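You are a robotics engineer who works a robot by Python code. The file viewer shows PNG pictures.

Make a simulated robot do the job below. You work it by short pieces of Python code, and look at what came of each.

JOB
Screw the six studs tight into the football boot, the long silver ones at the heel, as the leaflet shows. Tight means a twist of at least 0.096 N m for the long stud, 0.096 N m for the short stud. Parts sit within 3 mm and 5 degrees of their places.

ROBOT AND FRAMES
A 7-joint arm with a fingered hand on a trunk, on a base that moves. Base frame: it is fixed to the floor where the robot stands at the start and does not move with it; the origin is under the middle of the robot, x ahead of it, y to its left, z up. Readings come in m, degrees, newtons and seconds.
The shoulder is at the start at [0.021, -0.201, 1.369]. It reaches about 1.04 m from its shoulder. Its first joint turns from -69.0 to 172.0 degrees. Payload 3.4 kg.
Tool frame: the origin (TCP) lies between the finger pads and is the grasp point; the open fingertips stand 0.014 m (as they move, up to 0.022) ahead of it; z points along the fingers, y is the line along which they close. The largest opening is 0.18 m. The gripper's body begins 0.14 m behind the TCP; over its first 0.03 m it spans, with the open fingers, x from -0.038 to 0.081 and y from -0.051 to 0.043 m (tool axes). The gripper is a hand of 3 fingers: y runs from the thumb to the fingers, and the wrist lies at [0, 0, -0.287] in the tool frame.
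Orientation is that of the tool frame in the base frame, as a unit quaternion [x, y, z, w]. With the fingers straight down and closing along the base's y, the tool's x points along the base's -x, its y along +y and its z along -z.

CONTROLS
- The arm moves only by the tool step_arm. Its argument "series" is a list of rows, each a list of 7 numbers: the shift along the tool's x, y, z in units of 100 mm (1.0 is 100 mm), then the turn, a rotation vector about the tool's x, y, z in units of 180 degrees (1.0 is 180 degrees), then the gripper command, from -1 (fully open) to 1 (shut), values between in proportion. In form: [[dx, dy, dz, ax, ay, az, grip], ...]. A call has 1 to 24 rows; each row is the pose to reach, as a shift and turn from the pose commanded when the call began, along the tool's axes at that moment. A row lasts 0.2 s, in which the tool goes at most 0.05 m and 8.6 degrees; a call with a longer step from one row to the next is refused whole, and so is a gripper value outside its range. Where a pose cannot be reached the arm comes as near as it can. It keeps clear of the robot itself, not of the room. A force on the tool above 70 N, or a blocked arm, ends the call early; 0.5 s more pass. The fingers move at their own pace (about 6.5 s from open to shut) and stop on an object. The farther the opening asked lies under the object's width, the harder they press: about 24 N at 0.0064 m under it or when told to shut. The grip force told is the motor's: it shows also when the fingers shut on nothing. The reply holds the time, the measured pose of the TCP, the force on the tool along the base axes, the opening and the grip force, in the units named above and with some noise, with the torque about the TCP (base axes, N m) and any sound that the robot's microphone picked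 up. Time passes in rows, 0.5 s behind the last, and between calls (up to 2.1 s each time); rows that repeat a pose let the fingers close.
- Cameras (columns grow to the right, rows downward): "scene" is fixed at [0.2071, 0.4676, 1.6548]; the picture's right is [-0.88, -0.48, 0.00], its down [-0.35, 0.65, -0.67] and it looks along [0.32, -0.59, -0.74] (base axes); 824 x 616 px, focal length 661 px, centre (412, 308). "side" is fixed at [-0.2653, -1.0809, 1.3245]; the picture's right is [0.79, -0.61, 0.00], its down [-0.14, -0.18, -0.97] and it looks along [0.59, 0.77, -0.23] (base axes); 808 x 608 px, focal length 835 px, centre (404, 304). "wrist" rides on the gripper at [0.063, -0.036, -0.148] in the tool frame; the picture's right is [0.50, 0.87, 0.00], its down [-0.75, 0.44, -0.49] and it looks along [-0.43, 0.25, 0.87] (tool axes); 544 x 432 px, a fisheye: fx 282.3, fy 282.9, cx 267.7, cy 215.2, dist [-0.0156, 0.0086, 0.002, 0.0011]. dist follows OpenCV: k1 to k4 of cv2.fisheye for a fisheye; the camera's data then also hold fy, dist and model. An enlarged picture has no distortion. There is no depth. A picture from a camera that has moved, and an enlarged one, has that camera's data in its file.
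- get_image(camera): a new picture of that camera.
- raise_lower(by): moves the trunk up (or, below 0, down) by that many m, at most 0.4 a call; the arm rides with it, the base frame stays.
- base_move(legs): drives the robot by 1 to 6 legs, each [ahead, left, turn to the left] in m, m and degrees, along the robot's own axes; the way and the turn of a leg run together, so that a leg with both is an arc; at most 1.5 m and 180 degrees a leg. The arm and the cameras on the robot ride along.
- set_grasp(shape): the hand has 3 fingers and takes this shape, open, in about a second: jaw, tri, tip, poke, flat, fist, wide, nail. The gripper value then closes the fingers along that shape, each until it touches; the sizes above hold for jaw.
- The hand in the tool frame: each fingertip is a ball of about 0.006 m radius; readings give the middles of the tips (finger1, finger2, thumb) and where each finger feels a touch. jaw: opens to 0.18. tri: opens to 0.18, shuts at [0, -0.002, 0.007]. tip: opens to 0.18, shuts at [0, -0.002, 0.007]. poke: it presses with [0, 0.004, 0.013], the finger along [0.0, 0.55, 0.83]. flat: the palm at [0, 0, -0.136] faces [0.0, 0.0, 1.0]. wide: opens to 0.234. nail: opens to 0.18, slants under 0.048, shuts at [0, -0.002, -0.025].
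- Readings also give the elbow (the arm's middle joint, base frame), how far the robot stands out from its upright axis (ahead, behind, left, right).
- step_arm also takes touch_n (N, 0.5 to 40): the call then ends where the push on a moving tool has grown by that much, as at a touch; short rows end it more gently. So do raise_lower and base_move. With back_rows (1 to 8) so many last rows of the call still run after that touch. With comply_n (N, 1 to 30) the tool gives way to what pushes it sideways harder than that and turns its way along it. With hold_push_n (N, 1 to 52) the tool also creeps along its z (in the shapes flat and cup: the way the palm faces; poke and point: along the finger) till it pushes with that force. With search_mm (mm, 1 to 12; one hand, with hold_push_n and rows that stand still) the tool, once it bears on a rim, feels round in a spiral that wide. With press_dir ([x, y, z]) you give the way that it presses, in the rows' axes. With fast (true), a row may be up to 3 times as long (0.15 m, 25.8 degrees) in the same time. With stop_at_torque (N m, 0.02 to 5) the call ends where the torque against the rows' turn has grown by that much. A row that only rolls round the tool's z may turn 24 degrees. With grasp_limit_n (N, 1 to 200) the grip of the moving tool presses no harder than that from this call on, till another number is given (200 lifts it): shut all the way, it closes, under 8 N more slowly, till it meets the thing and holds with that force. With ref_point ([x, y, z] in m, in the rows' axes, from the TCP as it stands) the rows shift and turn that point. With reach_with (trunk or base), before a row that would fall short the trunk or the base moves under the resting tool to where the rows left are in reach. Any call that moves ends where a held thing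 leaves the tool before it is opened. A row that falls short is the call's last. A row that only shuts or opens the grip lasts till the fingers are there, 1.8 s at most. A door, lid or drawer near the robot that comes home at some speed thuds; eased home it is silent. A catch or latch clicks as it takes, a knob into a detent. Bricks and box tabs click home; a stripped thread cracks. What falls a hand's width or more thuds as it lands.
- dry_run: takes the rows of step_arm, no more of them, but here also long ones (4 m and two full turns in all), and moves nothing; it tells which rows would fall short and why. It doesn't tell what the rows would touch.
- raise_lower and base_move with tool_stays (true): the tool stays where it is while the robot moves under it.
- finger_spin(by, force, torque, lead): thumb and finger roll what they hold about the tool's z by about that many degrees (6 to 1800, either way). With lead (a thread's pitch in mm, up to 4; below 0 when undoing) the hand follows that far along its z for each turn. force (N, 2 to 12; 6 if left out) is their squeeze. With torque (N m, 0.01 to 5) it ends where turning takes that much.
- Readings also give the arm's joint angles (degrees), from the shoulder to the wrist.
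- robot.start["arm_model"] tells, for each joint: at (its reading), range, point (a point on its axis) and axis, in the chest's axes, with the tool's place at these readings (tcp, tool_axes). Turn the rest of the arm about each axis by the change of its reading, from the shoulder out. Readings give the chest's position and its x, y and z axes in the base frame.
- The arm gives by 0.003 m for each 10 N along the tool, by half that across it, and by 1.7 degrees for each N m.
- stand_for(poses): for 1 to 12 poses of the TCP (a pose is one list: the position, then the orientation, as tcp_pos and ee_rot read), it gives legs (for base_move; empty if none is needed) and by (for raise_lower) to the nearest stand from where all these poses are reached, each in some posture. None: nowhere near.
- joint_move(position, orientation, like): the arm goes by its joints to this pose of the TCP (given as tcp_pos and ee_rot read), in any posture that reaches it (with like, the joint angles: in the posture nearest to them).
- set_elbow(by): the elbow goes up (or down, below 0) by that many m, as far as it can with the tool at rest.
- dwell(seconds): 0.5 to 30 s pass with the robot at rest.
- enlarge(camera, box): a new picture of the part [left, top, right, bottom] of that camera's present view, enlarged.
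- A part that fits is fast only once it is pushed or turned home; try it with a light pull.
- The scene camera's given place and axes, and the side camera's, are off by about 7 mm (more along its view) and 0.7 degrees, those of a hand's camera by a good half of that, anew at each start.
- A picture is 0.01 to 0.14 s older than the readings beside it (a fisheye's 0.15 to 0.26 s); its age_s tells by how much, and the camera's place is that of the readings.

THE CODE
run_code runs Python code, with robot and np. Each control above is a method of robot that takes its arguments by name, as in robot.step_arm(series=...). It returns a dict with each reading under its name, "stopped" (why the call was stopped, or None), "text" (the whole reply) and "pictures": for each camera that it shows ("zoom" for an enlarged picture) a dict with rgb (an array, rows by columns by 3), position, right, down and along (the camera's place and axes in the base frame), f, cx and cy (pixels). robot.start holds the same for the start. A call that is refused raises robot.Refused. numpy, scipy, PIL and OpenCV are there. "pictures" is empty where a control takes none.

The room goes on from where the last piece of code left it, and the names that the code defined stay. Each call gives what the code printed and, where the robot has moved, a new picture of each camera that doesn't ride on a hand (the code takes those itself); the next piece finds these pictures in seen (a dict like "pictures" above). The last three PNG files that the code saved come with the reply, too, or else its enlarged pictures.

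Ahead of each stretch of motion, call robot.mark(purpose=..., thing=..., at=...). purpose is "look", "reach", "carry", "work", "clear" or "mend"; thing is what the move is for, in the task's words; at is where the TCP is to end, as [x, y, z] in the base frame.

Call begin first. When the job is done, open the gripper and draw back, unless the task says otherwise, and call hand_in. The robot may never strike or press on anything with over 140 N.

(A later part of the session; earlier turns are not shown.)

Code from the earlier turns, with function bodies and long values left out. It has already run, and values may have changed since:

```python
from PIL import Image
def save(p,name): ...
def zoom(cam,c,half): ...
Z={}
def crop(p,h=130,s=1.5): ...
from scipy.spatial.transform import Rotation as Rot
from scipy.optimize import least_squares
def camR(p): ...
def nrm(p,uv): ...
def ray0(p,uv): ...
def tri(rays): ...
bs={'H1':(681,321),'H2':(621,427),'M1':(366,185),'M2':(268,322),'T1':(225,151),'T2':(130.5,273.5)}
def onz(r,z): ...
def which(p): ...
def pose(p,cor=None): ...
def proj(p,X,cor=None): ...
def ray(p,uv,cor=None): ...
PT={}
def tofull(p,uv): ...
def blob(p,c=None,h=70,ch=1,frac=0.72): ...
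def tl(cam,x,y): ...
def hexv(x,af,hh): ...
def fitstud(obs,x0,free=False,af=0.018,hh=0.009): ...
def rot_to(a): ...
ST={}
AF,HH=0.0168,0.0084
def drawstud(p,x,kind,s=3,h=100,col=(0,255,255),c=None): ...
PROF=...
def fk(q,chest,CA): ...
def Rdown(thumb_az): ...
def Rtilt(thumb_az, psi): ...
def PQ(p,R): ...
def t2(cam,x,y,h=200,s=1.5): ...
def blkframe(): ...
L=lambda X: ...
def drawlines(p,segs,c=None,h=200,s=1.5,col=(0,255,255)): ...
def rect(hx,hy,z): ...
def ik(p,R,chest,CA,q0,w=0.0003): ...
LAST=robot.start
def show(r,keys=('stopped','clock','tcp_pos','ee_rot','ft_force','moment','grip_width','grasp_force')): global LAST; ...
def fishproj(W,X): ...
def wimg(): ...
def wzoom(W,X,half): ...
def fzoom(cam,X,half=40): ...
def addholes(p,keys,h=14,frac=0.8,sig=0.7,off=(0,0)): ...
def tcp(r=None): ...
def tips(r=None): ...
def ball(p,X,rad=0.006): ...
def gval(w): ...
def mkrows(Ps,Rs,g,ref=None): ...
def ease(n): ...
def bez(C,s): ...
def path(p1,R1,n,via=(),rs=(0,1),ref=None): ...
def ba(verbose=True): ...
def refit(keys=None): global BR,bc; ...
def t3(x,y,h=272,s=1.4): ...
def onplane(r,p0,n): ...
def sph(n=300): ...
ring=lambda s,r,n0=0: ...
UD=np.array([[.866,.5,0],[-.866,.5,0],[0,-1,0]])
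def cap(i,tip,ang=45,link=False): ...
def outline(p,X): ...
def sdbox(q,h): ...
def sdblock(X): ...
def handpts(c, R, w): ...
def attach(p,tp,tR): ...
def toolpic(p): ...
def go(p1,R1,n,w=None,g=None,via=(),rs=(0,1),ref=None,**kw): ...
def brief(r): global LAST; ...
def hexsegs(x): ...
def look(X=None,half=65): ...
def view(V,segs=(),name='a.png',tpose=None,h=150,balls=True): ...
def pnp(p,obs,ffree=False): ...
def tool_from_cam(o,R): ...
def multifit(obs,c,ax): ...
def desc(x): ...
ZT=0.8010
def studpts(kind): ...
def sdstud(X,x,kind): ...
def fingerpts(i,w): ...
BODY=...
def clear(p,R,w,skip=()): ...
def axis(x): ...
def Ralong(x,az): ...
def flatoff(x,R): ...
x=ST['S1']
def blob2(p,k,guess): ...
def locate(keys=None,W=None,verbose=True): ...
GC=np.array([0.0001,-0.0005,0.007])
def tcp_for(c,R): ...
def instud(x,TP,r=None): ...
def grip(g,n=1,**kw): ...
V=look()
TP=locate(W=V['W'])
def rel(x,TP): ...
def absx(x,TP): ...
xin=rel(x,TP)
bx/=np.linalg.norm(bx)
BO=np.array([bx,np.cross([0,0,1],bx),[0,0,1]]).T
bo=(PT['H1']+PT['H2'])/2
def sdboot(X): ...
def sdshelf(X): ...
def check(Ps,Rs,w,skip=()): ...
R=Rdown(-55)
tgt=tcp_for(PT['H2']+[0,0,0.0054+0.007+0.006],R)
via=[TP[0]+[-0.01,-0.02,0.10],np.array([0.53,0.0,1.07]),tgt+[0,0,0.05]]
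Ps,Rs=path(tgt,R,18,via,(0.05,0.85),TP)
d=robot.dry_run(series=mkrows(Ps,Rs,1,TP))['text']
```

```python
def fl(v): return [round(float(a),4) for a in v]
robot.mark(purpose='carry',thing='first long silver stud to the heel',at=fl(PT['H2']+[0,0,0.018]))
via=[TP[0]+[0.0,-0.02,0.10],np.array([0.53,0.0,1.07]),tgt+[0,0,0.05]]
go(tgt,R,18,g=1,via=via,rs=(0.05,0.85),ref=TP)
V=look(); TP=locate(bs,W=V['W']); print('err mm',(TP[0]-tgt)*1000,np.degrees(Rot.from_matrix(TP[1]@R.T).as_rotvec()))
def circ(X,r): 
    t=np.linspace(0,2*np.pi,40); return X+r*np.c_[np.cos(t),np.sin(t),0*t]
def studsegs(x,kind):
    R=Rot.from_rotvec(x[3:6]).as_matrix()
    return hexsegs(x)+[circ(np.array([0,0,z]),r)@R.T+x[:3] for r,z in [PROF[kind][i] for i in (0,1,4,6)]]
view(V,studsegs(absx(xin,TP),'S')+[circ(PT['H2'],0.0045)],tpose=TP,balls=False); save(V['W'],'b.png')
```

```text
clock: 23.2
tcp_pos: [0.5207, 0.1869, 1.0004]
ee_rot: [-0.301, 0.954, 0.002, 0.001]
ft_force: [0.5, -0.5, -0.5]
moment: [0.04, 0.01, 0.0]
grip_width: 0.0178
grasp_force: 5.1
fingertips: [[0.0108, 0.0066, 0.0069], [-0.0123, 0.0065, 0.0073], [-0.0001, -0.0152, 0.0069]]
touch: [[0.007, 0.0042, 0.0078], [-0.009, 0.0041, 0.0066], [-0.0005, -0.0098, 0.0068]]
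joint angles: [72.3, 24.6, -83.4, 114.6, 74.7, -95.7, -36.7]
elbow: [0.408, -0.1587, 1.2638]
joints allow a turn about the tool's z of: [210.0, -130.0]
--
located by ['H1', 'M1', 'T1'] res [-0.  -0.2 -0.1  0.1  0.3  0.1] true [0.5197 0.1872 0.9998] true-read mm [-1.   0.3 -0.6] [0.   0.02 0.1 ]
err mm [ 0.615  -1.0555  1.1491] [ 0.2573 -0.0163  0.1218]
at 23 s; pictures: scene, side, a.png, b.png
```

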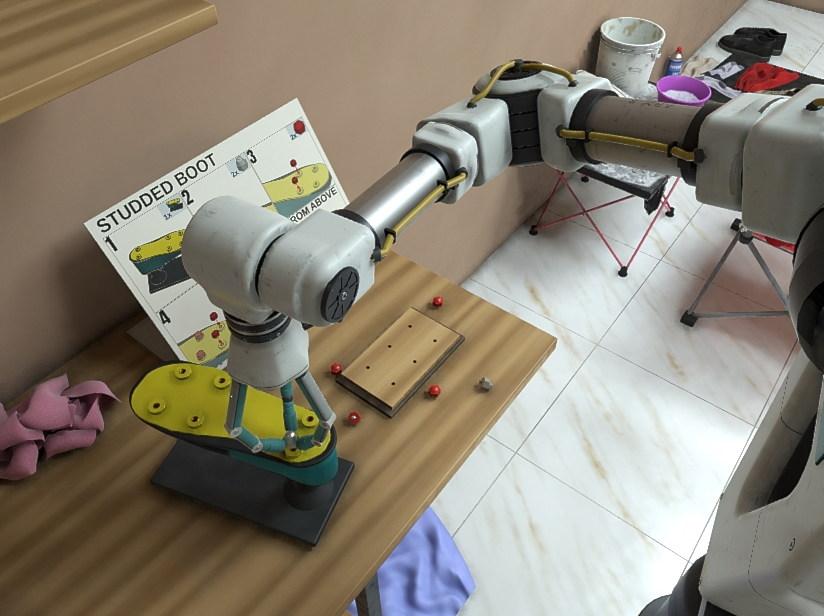

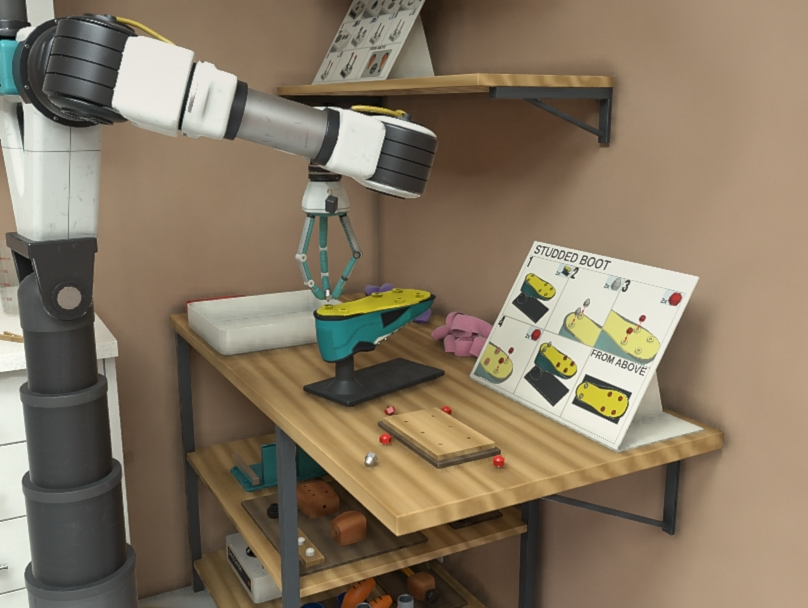

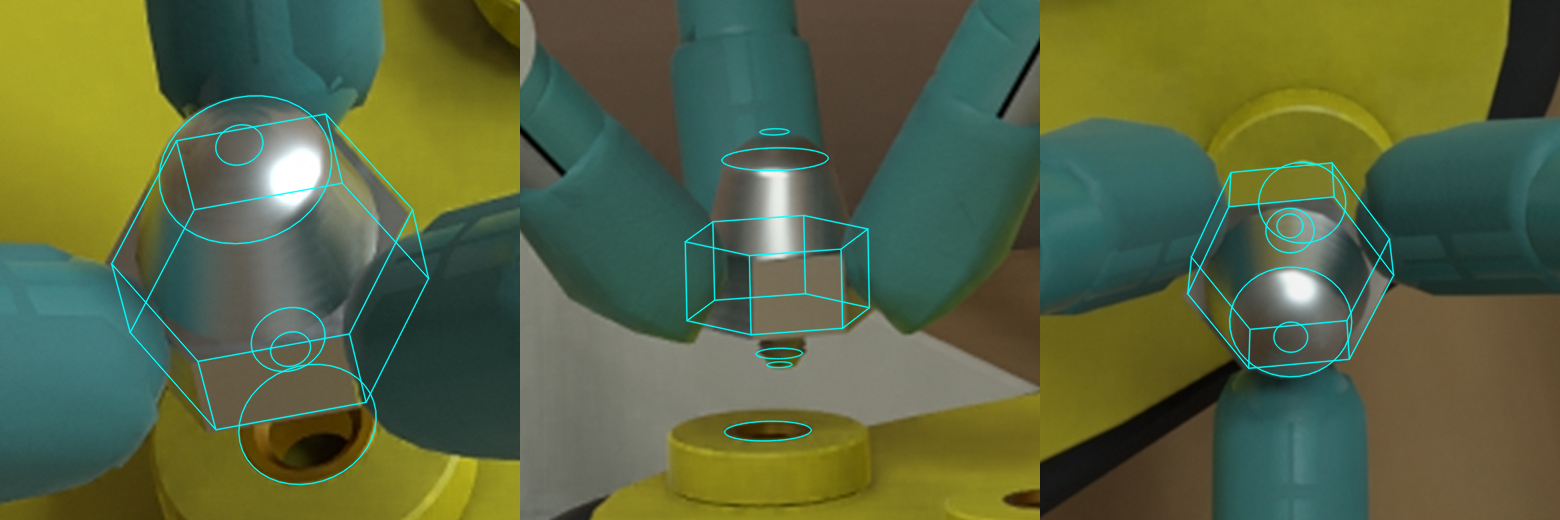

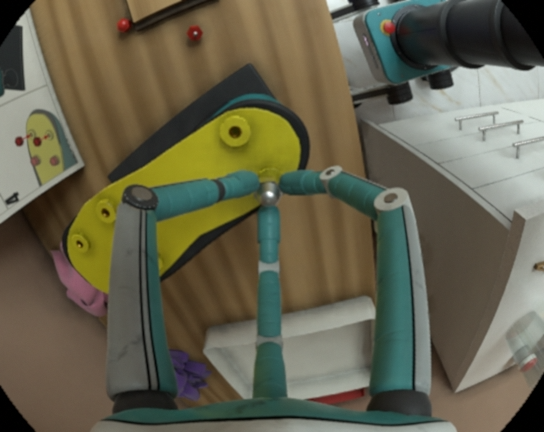

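```python
xs=absx(xin,TP); tip=xs[:3]-axis(xs)*0.0054+np.array([0.0001,-0.0001,-0.0003]); d=PT['H2']-tip; print(d*1000)
def lower(TP,d,depth,R=None,n=8,touch=2.0,**kw):
    # first rows take out the side error and most of the gap, then straight down slowly
    R=TP[1] if R is None else R
    a=TP[0]+d+[0,0,0.001]; Ps,Rs=path(a,R,3,ref=TP)
    Ps+= [a-[0,0,(0.001+depth)*(i+1)/n] for i in range(n)]; Rs=list(Rs)+[R]*n
    r=robot.step_arm(series=mkrows(Ps,Rs,1,TP),touch_n=touch,**kw); brief(r); return r
lower(TP,d,0.0038)
V=look(); TP=locate(bs,W=V['W']); xs=absx(xin,TP); print('base over socket mm',(xs[:3]-PT['H2'])*1000)
view(V,studsegs(xs,'S')+[circ(PT['H2'],0.0045)],tpose=TP,balls=False)
```

```text
[-1.0412  1.1559 -6.8519]
clock: 25.4
tcp_pos: [0.5193, 0.1887, 0.9904]
ee_rot: [-0.301, 0.954, 0.002, 0.001]
ft_force: [-0.5, 1.8, -0.4]
moment: [0.01, 0.0, -0.02]
grip_width: 0.0178
grasp_force: 5.2
fingertips: [[0.0108, 0.0066, 0.0069], [-0.0123, 0.0065, 0.0073], [-0.0008, -0.0138, 0.0063]]
touch: [[0.008, 0.0051, 0.0068], [-0.0082, 0.0046, 0.0068], [0.0002, -0.0093, 0.0075]]
joint angles: [71.6, 24.6, -84.0, 114.4, 73.7, -95.1, -36.7]
elbow: [0.4087, -0.1601, 1.2555]
joints allow a turn about the tool's z of: [210.0, -130.0]
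stopped in row 8: the force on the tool changed by as much as was asked; the commanded pose now lies on the row's line, as far along as the tool got
--
located by ['H1', 'M1', 'T1'] res [-0.1 -0.3  0.4  0.6 -0.2 -0.2] true [0.5187 0.1882 0.9901] true-read mm [-0.6 -0.5 -0.3] [ 0.   -0.01  0.09]
base over socket mm [-0.0562 -0.0075  2.8685]
at 25 s; pictures: scene, side, a.png
```

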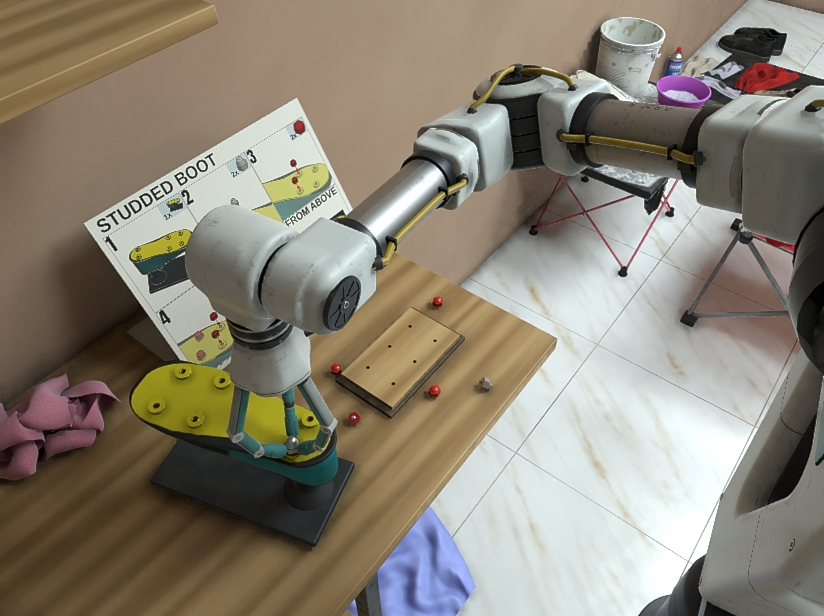

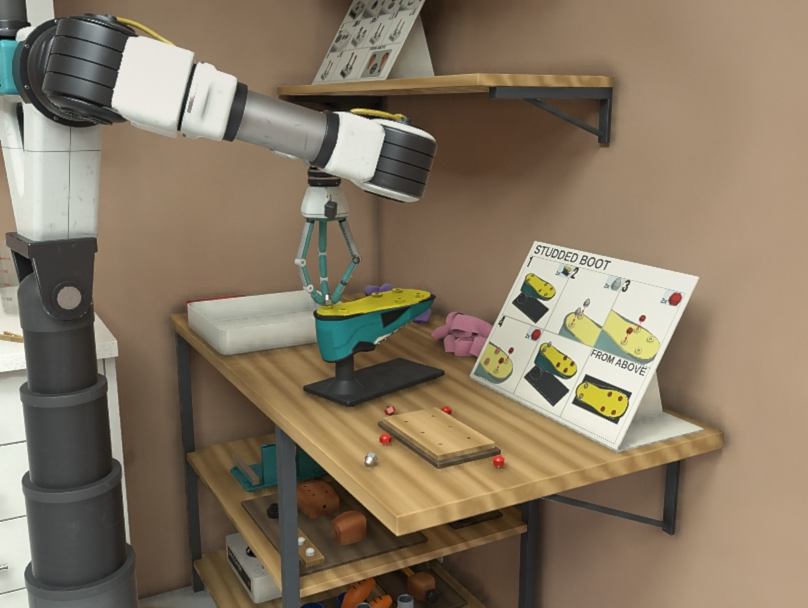

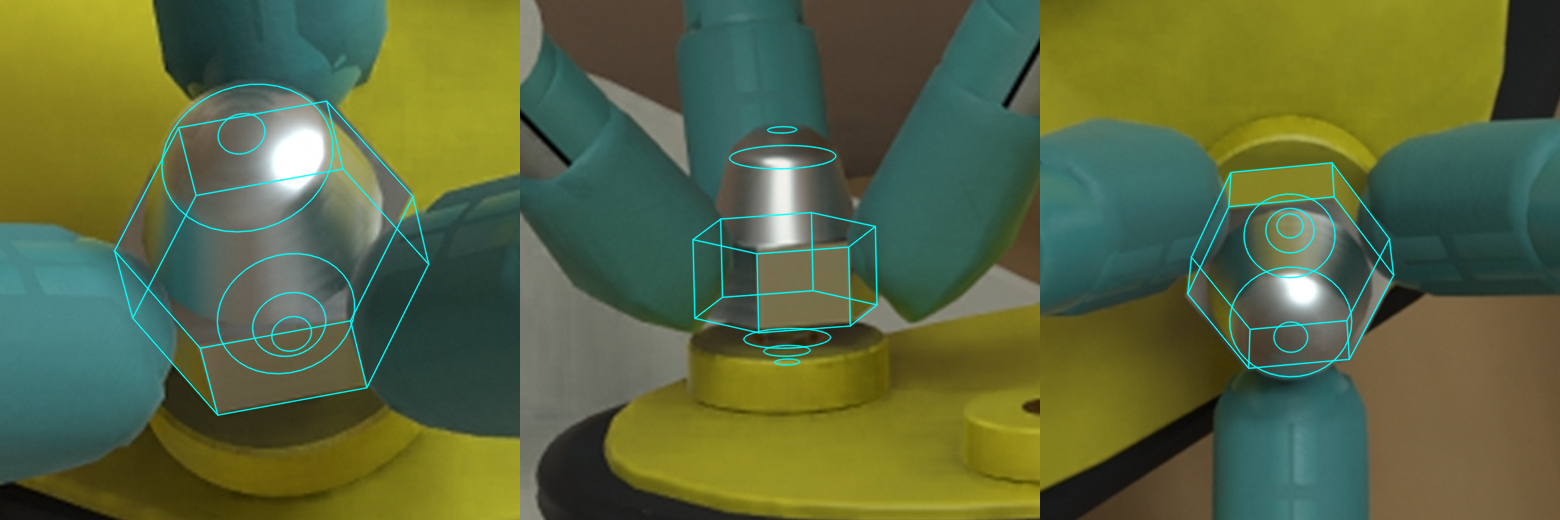

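```python
robot.mark(purpose='work',thing='screw the first long silver stud into the heel',at=fl(PT['H2']+[0,0,0.013]))
V0=V
brief(robot.finger_spin(by=360,lead=1.0,torque=0.13))
V=look(PT['H2']+[0,0,0.008]); TP=locate(bs,W=V['W']); xs=absx(xin,TP); print('base over socket mm',(xs[:3]-PT['H2'])*1000)
def gauge(k,kind): return [circ(PT[k]+[0,0,z],0.0097) for z in (0,HH)]+[circ(PT[k]+[0,0,PROF[kind][-1][1]],0.0015)]
view(V,gauge('H2','S'),tpose=TP,balls=False,h=120)
```

```text
clock: 41.6
tcp_pos: [0.5196, 0.1889, 0.99]
ee_rot: [0.954, 0.301, -0.001, -0.002]
ft_force: [-0.5, 0.7, 0.7]
mean force: [-0.61, -0.11, 0.15]
moment: [-0.03, 0.02, -0.01]
grip_width: 0.0257
grasp_force: 0.1
fingertips: [[0.016, 0.0091, 0.0074], [-0.0154, 0.0097, 0.0084], [-0.0004, -0.0193, 0.0074]]
joint angles: [51.0, 16.8, -61.5, 112.8, 58.4, -115.4, 134.1]
elbow: [0.3638, -0.1124, 1.1433]
fingers rolled: 360.0
strokes: 3
--
located by ['M1', 'M2', 'T1', 'T2'] res [ 0.6 -0.2 -0.1  0.5 -0.1 -0.2 -0.5 -0.1] true [0.5198 0.1872 0.9894] true-read mm [ 0.2 -1.7 -0.6] [-0.03  0.04  0.05]
base over socket mm [-0.0087  0.0447  2.2243]
at 42 s; pictures: scene, side, a.png
```

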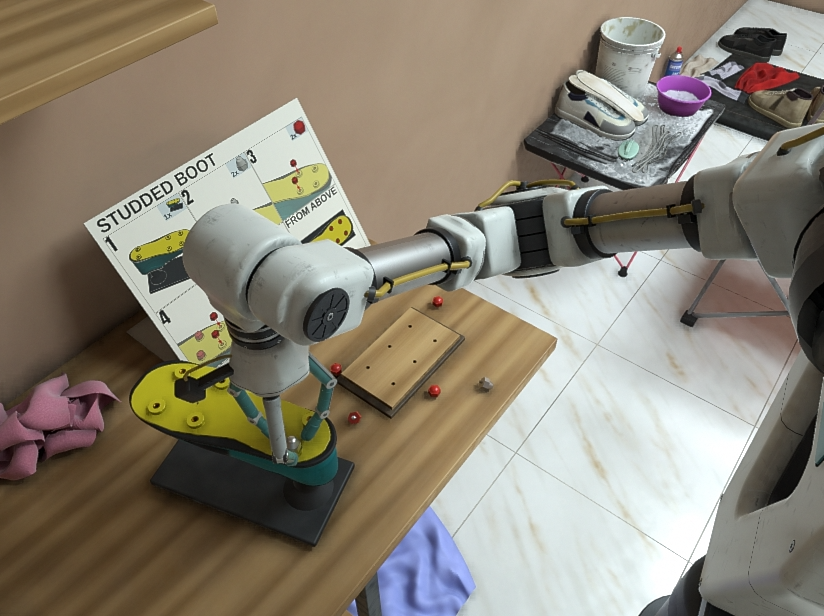

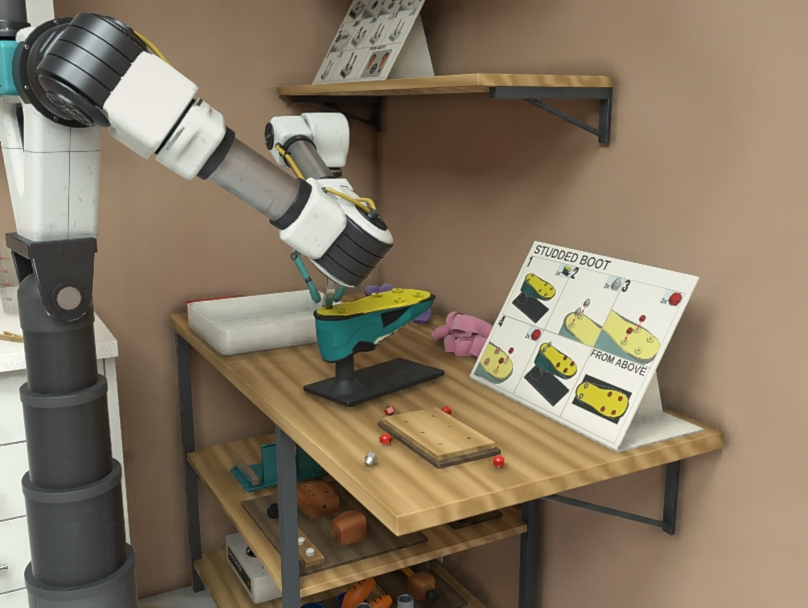

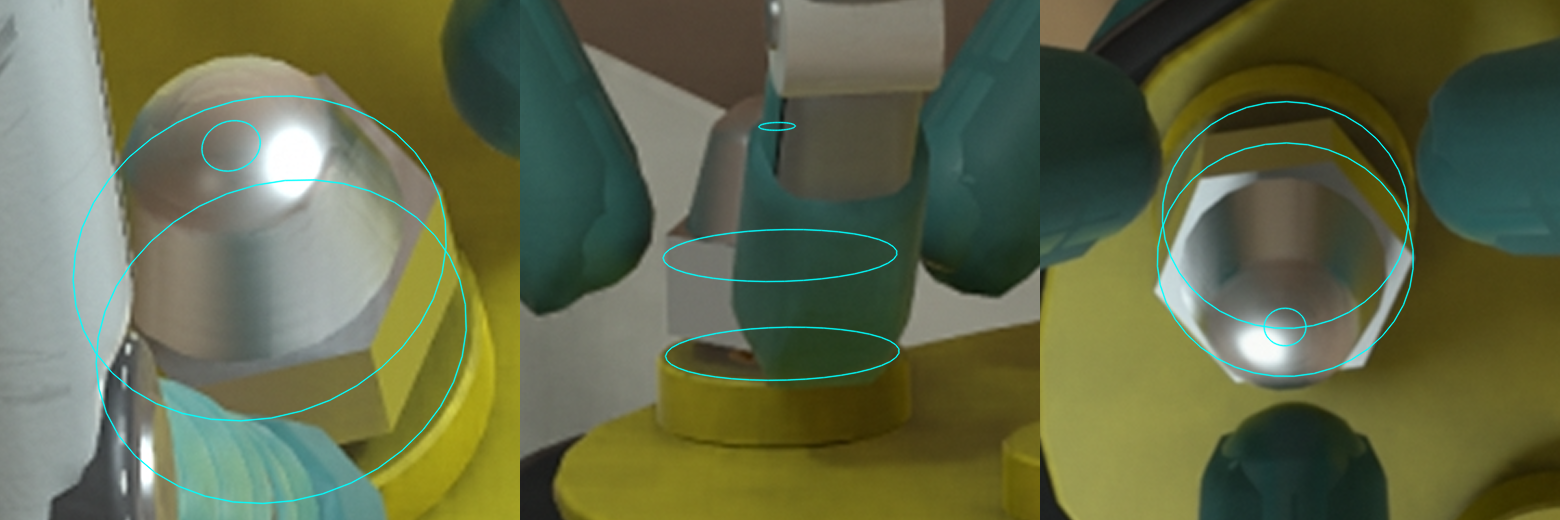

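```python
brief(robot.finger_spin(by=1260,lead=1.0,torque=0.13))
V=look(PT['H2']+[0,0,0.008]); TP=locate(bs,W=V['W']); print('ball centre over socket mm',(TP[0]+TP[1]@GC-PT['H2'])*1000)
view(V,gauge('H2','S'),tpose=TP,balls=False,h=120)
```

```text
clock: 101.1
tcp_pos: [0.5202, 0.1896, 0.9843]
ee_rot: [0.977, 0.214, 0.0, -0.002]
ft_force: [-0.2, 0.4, -0.6]
mean force: [-0.9, 0.28, 0.19]
moment: [0.04, 0.01, 0.0]
grip_width: 0.0244
grasp_force: 0.1
fingertips: [[0.0158, 0.0094, 0.0068], [-0.0158, 0.0096, 0.0073], [-0.0004, -0.0193, 0.0074]]
joint angles: [50.0, 16.6, -61.1, 112.6, 57.0, -115.3, 143.6]
elbow: [0.3573, -0.1137, 1.136]
fingers rolled: 1090.0
strokes: 7
--
located by ['M1', 'M2', 'T1', 'T2'] res [ 0.8 -0.4 -0.3  0.6  0.1 -0.4 -0.5 -0. ] true [0.5205 0.1867 0.9843] true-read mm [ 0.3 -2.9 -0. ] [-0.06  0.01  0.11]
ball centre over socket mm [ 1.1389 -0.5195  4.0656]
at 101 s; pictures: scene, side, a.png
```

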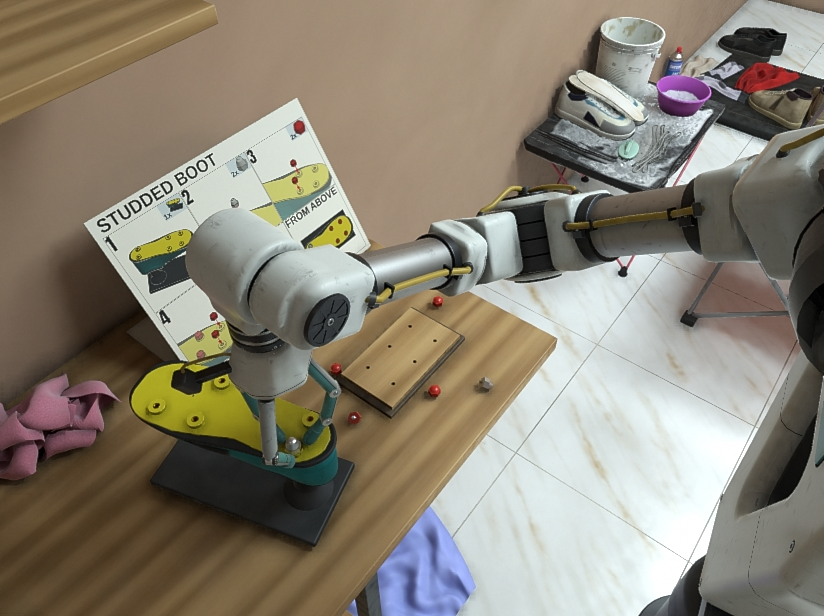

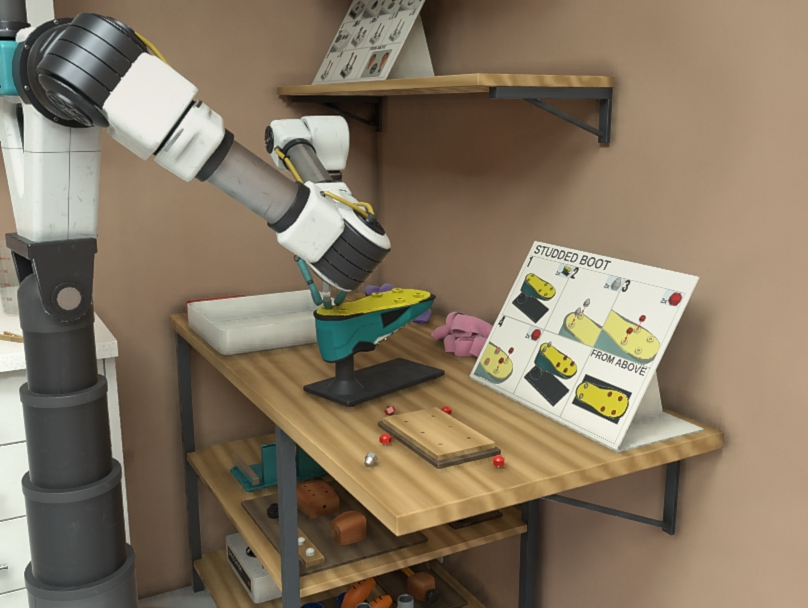

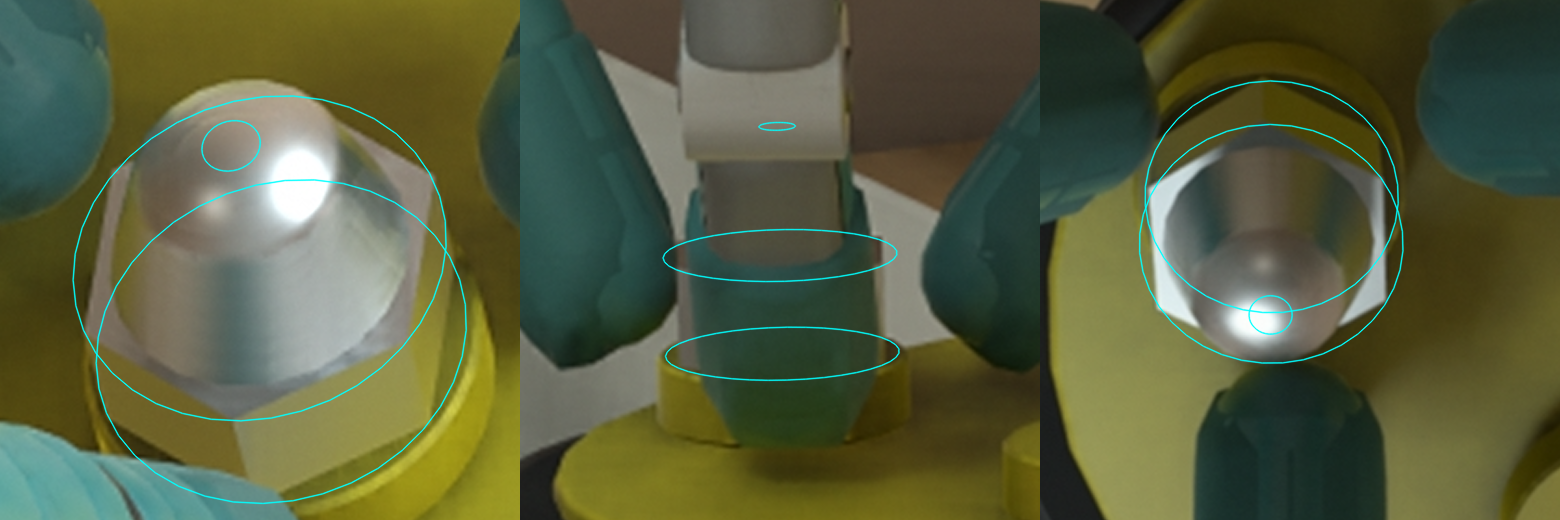

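```python
print(LAST['text']); print(LAST['stopped'], LAST.keys())
def upx(k,z,a): return np.r_[PT[k]+[0,0,z],0,0,np.radians(a)]
s=260/120
obs=[(V['scene'],1,t2('scene',*u,120,s)) for u in ((236,416),(403,336),(434,176),(87,331),(109,176))]+[(V['scene'],0,t2('scene',418,420,120,s))]
x=multifit(obs,PT['H2']+[0,0,.006],(0,0,1)); desc(x)
def fitup(k,obs):
    def f(v):
        Vx=hexv(upx(k,*v),AF,HH); r=[]
        for p,lv,uv in obs:
            q=proj(p,Vx[lv])-uv; r.append(q[np.argmin(np.linalg.norm(q,axis=1))])
        return np.concatenate(r)
    s=min([least_squares(f,[0.0005,a],x_scale=[1e-3,10]) for a in (0,20,40)],key=lambda s:s.cost); print('gap mm',s.x[0]*1000,'angle',s.x[1]%60,s.fun.round(1)); return upx(k,*s.x)
x=fitup('H2',obs)
Image.fromarray(np.hstack([drawlines(V['scene'],hexsegs(x),h=110,s=3),drawlines(V['side'],[],h=66,s=5)])).save('a.png')
```

```text
clock: 101.1
tcp_pos: [0.5202, 0.1896, 0.9843]
ee_rot: [0.977, 0.214, 0.0, -0.002]
ft_force: [-0.2, 0.4, -0.6]
mean force: [-0.9, 0.28, 0.19]
moment: [0.04, 0.01, 0.0]
grip_width: 0.0244
grasp_force: 0.1
shape: tip
fingertips: [[0.0158, 0.0094, 0.0068], [-0.0158, 0.0096, 0.0073], [-0.0004, -0.0193, 0.0074]]
joint angles: [50.0, 16.6, -61.1, 112.6, 57.0, -115.3, 143.6]
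elbow: [0.3573, -0.1137, 1.136]
trunk travel left (down, up): [-0.474, 0.068]
robot x, y, heading: [0.0409, 0.1727, 0.4]
stands out: [0.549, 0.28, 0.267, 0.36]
chest position: [0.0448, 0.1685, 1.367]
chest axes: [[1.0, 0.0018, -0.0053], [-0.0018, 1.0, 0.0025], [0.0053, -0.0025, 1.0]]
fingers rolled: 1090.0
strokes: 7
None dict_keys(['stopped', 'text', 'clock', 'tcp_pos', 'ee_rot', 'ft_force', 'mean force', 'moment', 'grip_width', 'grasp_force', 'shape', 'fingertips', 'joint angles', 'elbow', 'trunk travel left (down, up)', 'robot x, y, heading', 'stands out', 'chest position', 'chest axes', 'fingers rolled', 'strokes', 'pictures'])
rms 1.21
base [0.5232 0.1847 0.9656] axis [-0.0196 -0.0328  0.9993] tilt 2.2 az -120.8 vertex z [ 0.2  0.4  0.2 -0.2 -0.4 -0.2] vaz 58.9
gap mm 0.2892765238727114 angle 57.870949984587575 [-1.5  0.7  1.6  0.6 -1.4 -0.6 -0.9  0.9  1.4 -2.5  4.2  0.2]
at 101 s; pictures: a.png
```

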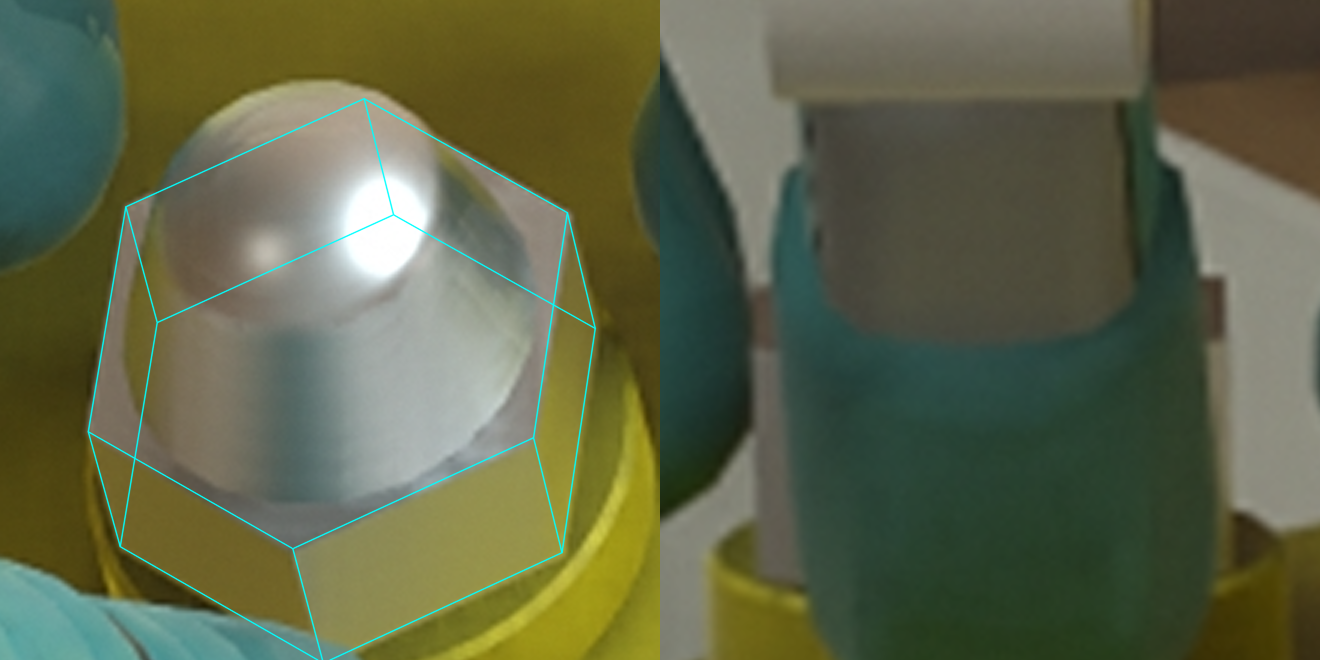

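```python
x0_=upx('H2',0,57.9)
Image.fromarray(np.hstack([drawlines(V['side'],hexsegs(x0_)+[circ(PT['H2'],0.0103)],h=66,s=5.5),drawlines(Z['H2','side'],[circ(PT['H2'],0.0103),circ(PT['H2'],0.0045)],c=proj(Z['H2','side'],PT['H2']+[0,0,0.008]),h=66,s=5.5)])).save('a.png')
Image.fromarray(drawlines(attach(V['wrist'],*TP),hexsegs(x0_)+[circ(PT['H2'],0.0103)],h=90,s=4)).save('b.png')
```

```text
at 101 s; pictures: a.png, b.png
```

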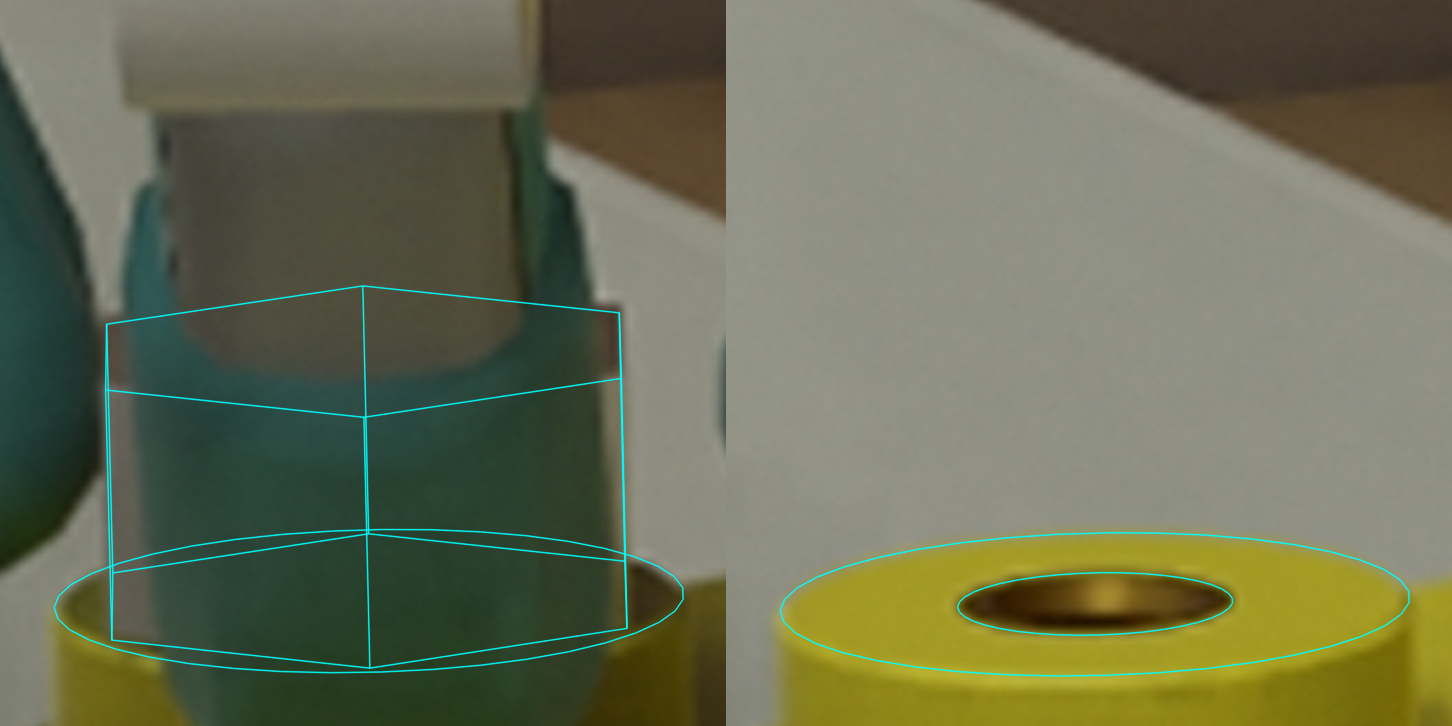

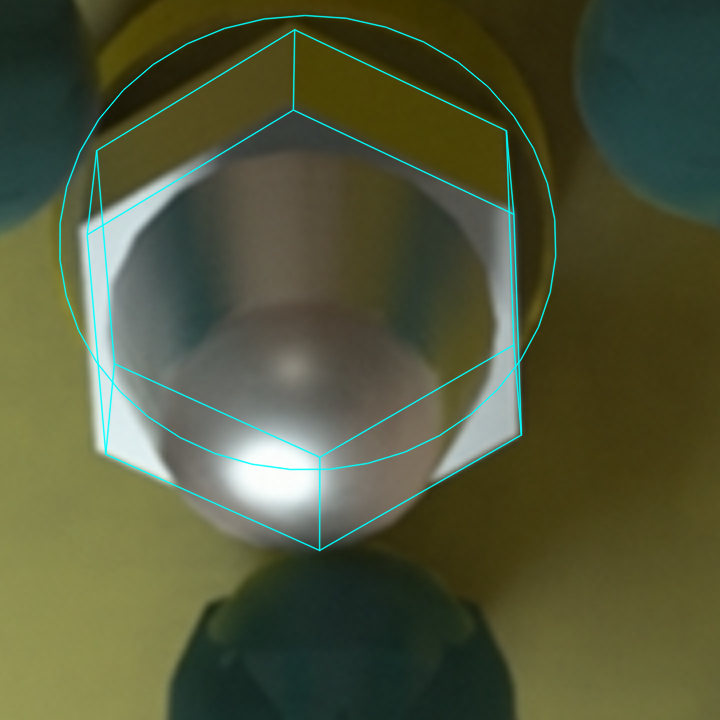

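```python
AF,HH=0.0170,0.0085
def thumbaz(R): return np.degrees(np.arctan2(-R[1,1],-R[0,1]))
def swing(TP,c,ddeg,g,step=22):
    """roll about the tool's z by ddeg (positive tightens), bringing the grip centre to c in the first row"""
    R1=TP[1]@Rot.from_euler('z',ddeg,degrees=True).as_matrix(); sh=TP[1].T@(tcp_for(c,R1)-TP[0])*10
    s=np.sign(ddeg); a0=s*min(8,abs(ddeg)); n=int(np.ceil((abs(ddeg)-abs(a0))/step))
    return [fl(sh)+[0,0,float(a/180),g] for a in np.linspace(a0,ddeg,n+1)]
print(thumbaz(TP[1]))
rows=swing(TP,PT['H2']+[0,0,0.006],-(207.9-thumbaz(TP[1])),gval(0.025))
rows.append(rows[-1][:6]+[1])
brief(robot.step_arm(series=rows,grasp_limit_n=20))
V=look(PT['H2']+[0,0,0.008]); TP=locate(bs,W=V['W']); print('ball centre over socket mm',(TP[0]+TP[1]@GC-PT['H2'])*1000,thumbaz(TP[1]))
view(V,hexsegs(x0_),tpose=TP,balls=False,h=120,name='a.png')
brief(robot.step_arm(series=[[0,0,0,0,0,2*(i+1)/180,1] for i in range(24)],stop_at_torque=0.12))
V=look(PT['H2']+[0,0,0.008]); TP=locate(bs,W=V['W']); print('ball centre over socket mm',(TP[0]+TP[1]@GC-PT['H2'])*1000,thumbaz(TP[1]))
view(V,hexsegs(x0_),tpose=TP,balls=False,h=120,name='b.png')
```

```text
114.81635943315075
clock: 103.5
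tcp_pos: [0.5203, 0.1897, 0.9853]
ee_rot: [0.515, 0.857, 0.002, 0.0]
ft_force: [-1.2, -0.9, -0.6]
moment: [0.04, 0.04, 0.0]
grip_width: 0.0154
grasp_force: 19.5
fingertips: [[0.0106, 0.0069, 0.0072], [-0.0105, 0.0064, 0.0067], [-0.0002, -0.0136, 0.0069]]
touch: [[0.0071, 0.0046, 0.006], [-0.0082, 0.0052, 0.0071], [-0.0007, -0.0098, 0.0067]]
joint angles: [69.7, 24.3, -82.8, 114.1, 72.2, -96.1, 59.6]
elbow: [0.4039, -0.1573, 1.2442]
joints allow a turn about the tool's z of: [120.0, -230.0]
--
located by ['H1', 'M1', 'M2', 'T1'] res [-0.4  0.2  0.6 -0.1 -0.4 -0.1  0.3 -0.1] true [0.5198 0.1879 0.9853] true-read mm [-0.5 -1.8  0. ] [-0.03  0.06  0.16]
ball centre over socket mm [ 0.0824 -0.0275  5.0892] -151.84298752127535
clock: 107.3
tcp_pos: [0.5203, 0.19, 0.9852]
ee_rot: [0.622, 0.783, 0.001, -0.002]
ft_force: [1.0, -1.2, -0.5]
moment: [-0.03, -0.03, 0.15]
grip_width: 0.0155
grasp_force: 20.4
fingertips: [[0.0108, 0.0062, 0.0077], [-0.0105, 0.0064, 0.0067], [0.0002, -0.0131, 0.0062]]
touch: [[0.0084, 0.0042, 0.0067], [-0.0083, 0.0051, 0.0066], [0.0002, -0.0109, 0.0057]]
joint angles: [68.3, 23.9, -81.1, 113.8, 71.5, -97.5, 74.3]
elbow: [0.4009, -0.1564, 1.2374]
joints allow a turn about the tool's z of: [100.0, -250.0]
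stopped in row 9: the torque grew by the amount asked; the commanded pose is now the measured one
--
located by ['H1', 'M1', 'T2'] res [ 0.1 -0.  -0.2  0.1 -0.1  0.1] true [0.52   0.1878 0.9851] true-read mm [-0.3 -2.2 -0.1] [ 0.   -0.01 -0.09]
ball centre over socket mm [0.2152 0.0726 4.8328] -167.01767148745043
at 107 s; pictures: scene, side, a.png, b.png
```

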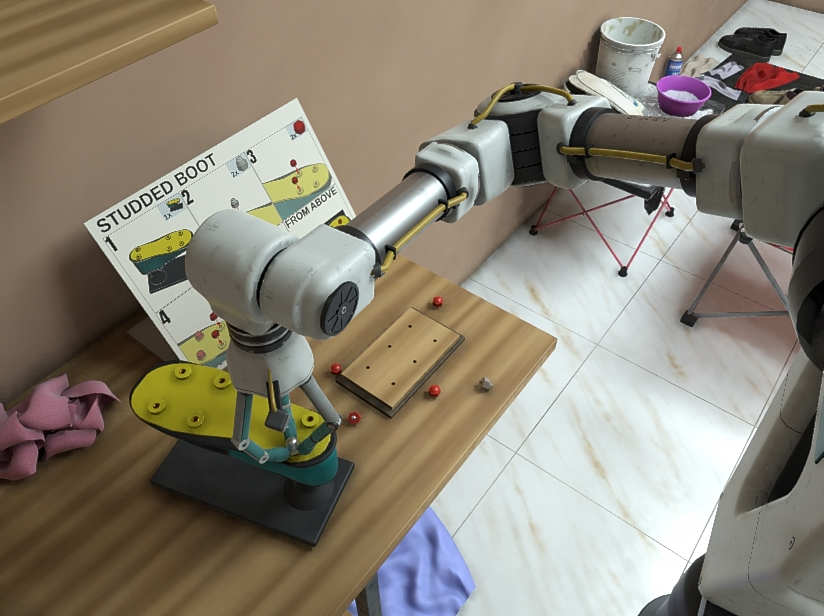

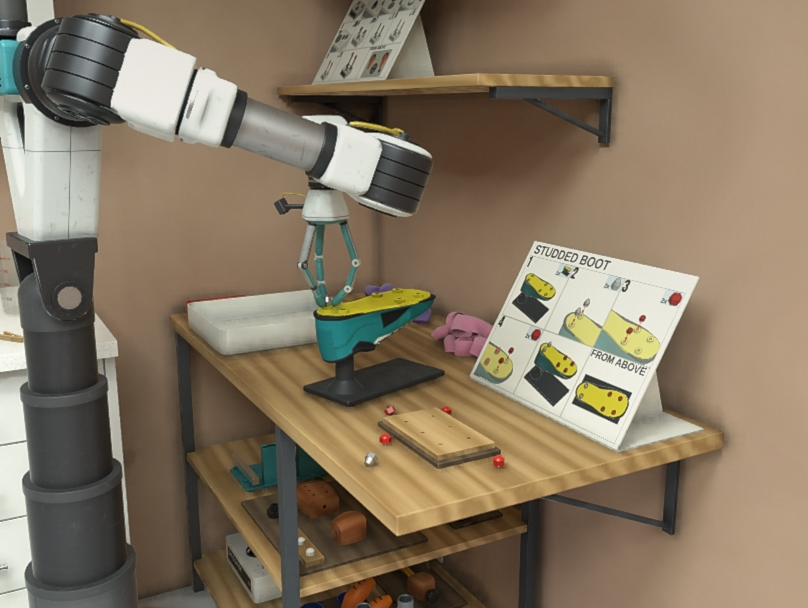

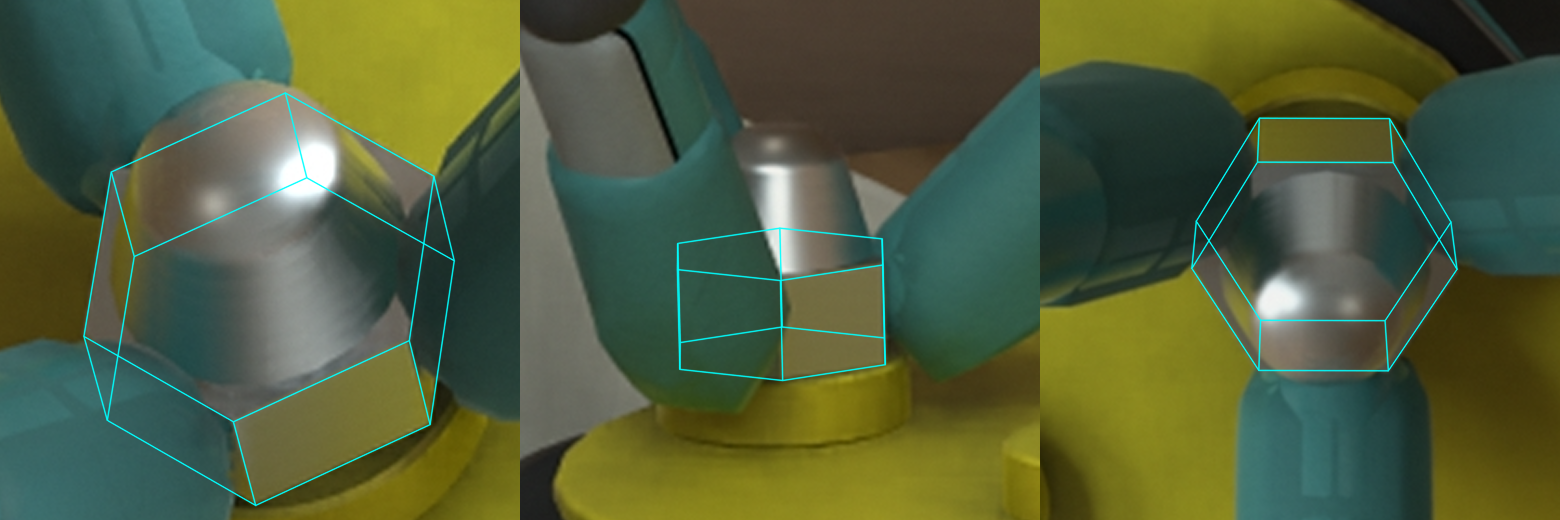

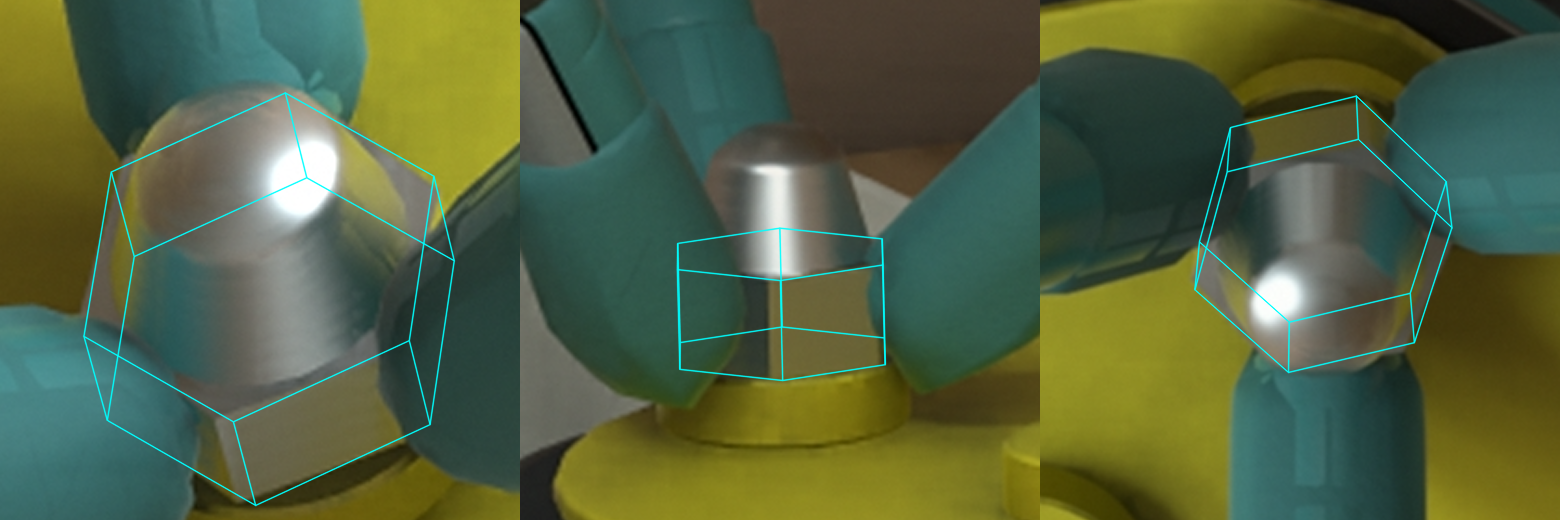

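```python
ST['S1']=upx('H2',0,51)
refit(['R1','R2','R3','R4','S2'])
PC=np.array([0,0.0078,0.007])
def pinchpose(x,psi,h,off,dome_side=True):
    Rs=Rot.from_rotvec(x[3:6]).as_matrix(); a=Rs[:,2]
    N=[Rs@np.array([np.cos(t),np.sin(t),0]) for t in np.radians(30+60*np.arange(6))]
    n=min(N,key=lambda n:abs(n[2])); up=np.cross(n,a); up*=np.sign(up[2])
    z=np.array([0,0,-1.]); z=z-n*(z@n); z/=np.linalg.norm(z); y=np.cross(z,n)
    if (y@a>0)==dome_side: n,y=-n,-y
    R=np.array([n,y,z]).T@Rot.from_euler('x',psi,degrees=True).as_matrix()
    return x[:3]+a*h+up*off-R@PC,R
x=ST['S2']; desc(x)
for psi in (-8,-10,-12):
    G=pinchpose(x,psi,0.0040,0.0028); print(psi,G[0],thumbaz(G[1]),clear(*G,0.025),((UD*0.0188+[0,0,.007])@G[1].T+G[0])[:,2]-ZT)
G=pinchpose(x,-10,0.0040,0.0028); xin=rel(x,G)
def placepose(xin,R,hole,gap=0.0003,dist=0.01015):
    xs=absx(xin,(np.zeros(3),R)); Vx=hexv(xs,AF,HH)[0]; v=Vx[np.argmin(Vx[:,2])]; d=xs[:3]-v; d[2]=0; d/=np.linalg.norm(d)
    return hole-d*dist+[0,0,gap]-v,R
for az in (15,25,35,45):
    for psi in (64,67,70,73):
        Pl=placepose(xin,Rtilt(az,psi),PT['B4']); xs=absx(xin,Pl)
        print(az,psi,'tilt',np.degrees(np.arccos(axis(xs)[2])).round(1),[[sdblock(fingerpts(i,w)@Pl[1].T+Pl[0]).min().round(1).item() for i in (0,1)] for w in (0.019,0.025)],clear(*Pl,0.025,['S2'])['table'])
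```

```text
R1 [ 0.5448 -0.2418  0.8063] 1.48
R2 [ 0.6198 -0.0313  0.8062] 0.64
R3 [0.5444 0.0344 0.8135] 0.97
R4 [ 0.4616 -0.0693  0.8062] 0.92
S2 [ 0.4027 -0.118   0.8137] 0.97
base [ 0.4027 -0.118   0.8137] axis [-0.8281 -0.33   -0.4532] tilt 116.9 az -158.3 vertex z [ 8.5  2.3 -6.2 -8.5 -2.3  6.2] vaz 51.1
-8 [ 0.3892 -0.1201  0.82  ] -163.34749429740302 {'table': [0.5, 9.6, 0.5], 'block': 61.2, 'S2': 1.6} [0.0098 0.0173 0.0097]
-10 [ 0.389  -0.1202  0.8197] -162.8744985009586 {'table': [0.5, 9.6, -0.4], 'block': 61.4, 'S2': 1.6} [0.0098 0.0173 0.0088]
-12 [ 0.3888 -0.1203  0.8194] -162.3959657636272 {'table': [0.5, 9.6, -1.3], 'block': 61.6, 'S2': 1.6} [0.0099 0.0174 0.0079]
15 64 tilt 43.8 [[2.3, 2.3], [1.0, 1.0]] [19.0, 19.0, 47.5]
15 67 tilt 40.8 [[1.9, 1.9], [0.5, 0.5]] [17.4, 17.2, 47.8]
15 70 tilt 37.8 [[1.5, 1.5], [0.1, 0.1]] [15.5, 15.3, 47.9]
15 73 tilt 34.8 [[0.4, 0.7], [-0.7, -0.7]] [13.4, 13.3, 47.9]
25 64 tilt 43.8 [[2.3, 2.3], [1.0, 1.0]] [19.0, 19.0, 47.5]
25 67 tilt 40.8 [[1.9, 1.9], [0.5, 0.5]] [17.4, 17.2, 47.8]
25 70 tilt 37.8 [[1.5, 1.5], [0.1, 0.1]] [15.5, 15.3, 47.9]
25 73 tilt 34.8 [[0.5, 0.7], [-0.7, -0.6]] [13.4, 13.3, 47.9]
35 64 tilt 43.8 [[2.3, 2.3], [1.0, 1.0]] [19.0, 19.0, 47.5]
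35 67 tilt 40.8 [[1.9, 1.9], [0.5, 0.5]] [17.4, 17.2, 47.8]
35 70 tilt 37.8 [[1.5, 1.5], [0.1, 0.1]] [15.5, 15.3, 47.9]
35 73 tilt 34.8 [[0.4, 0.8], [-0.7, -0.6]] [13.4, 13.3, 47.9]
45 64 tilt 43.8 [[2.3, 2.3], [1.0, 1.0]] [19.0, 19.0, 47.5]
45 67 tilt 40.8 [[1.9, 1.9], [0.5, 0.5]] [17.4, 17.2, 47.8]
45 70 tilt 37.8 [[1.5, 1.5], [0.1, 0.1]] [15.5, 15.3, 47.9]
45 73 tilt 34.8 [[0.4, 0.8], [-0.7, -0.5]] [13.4, 13.3, 47.9]
at 107 s; pictures: none, as the robot has not moved
```

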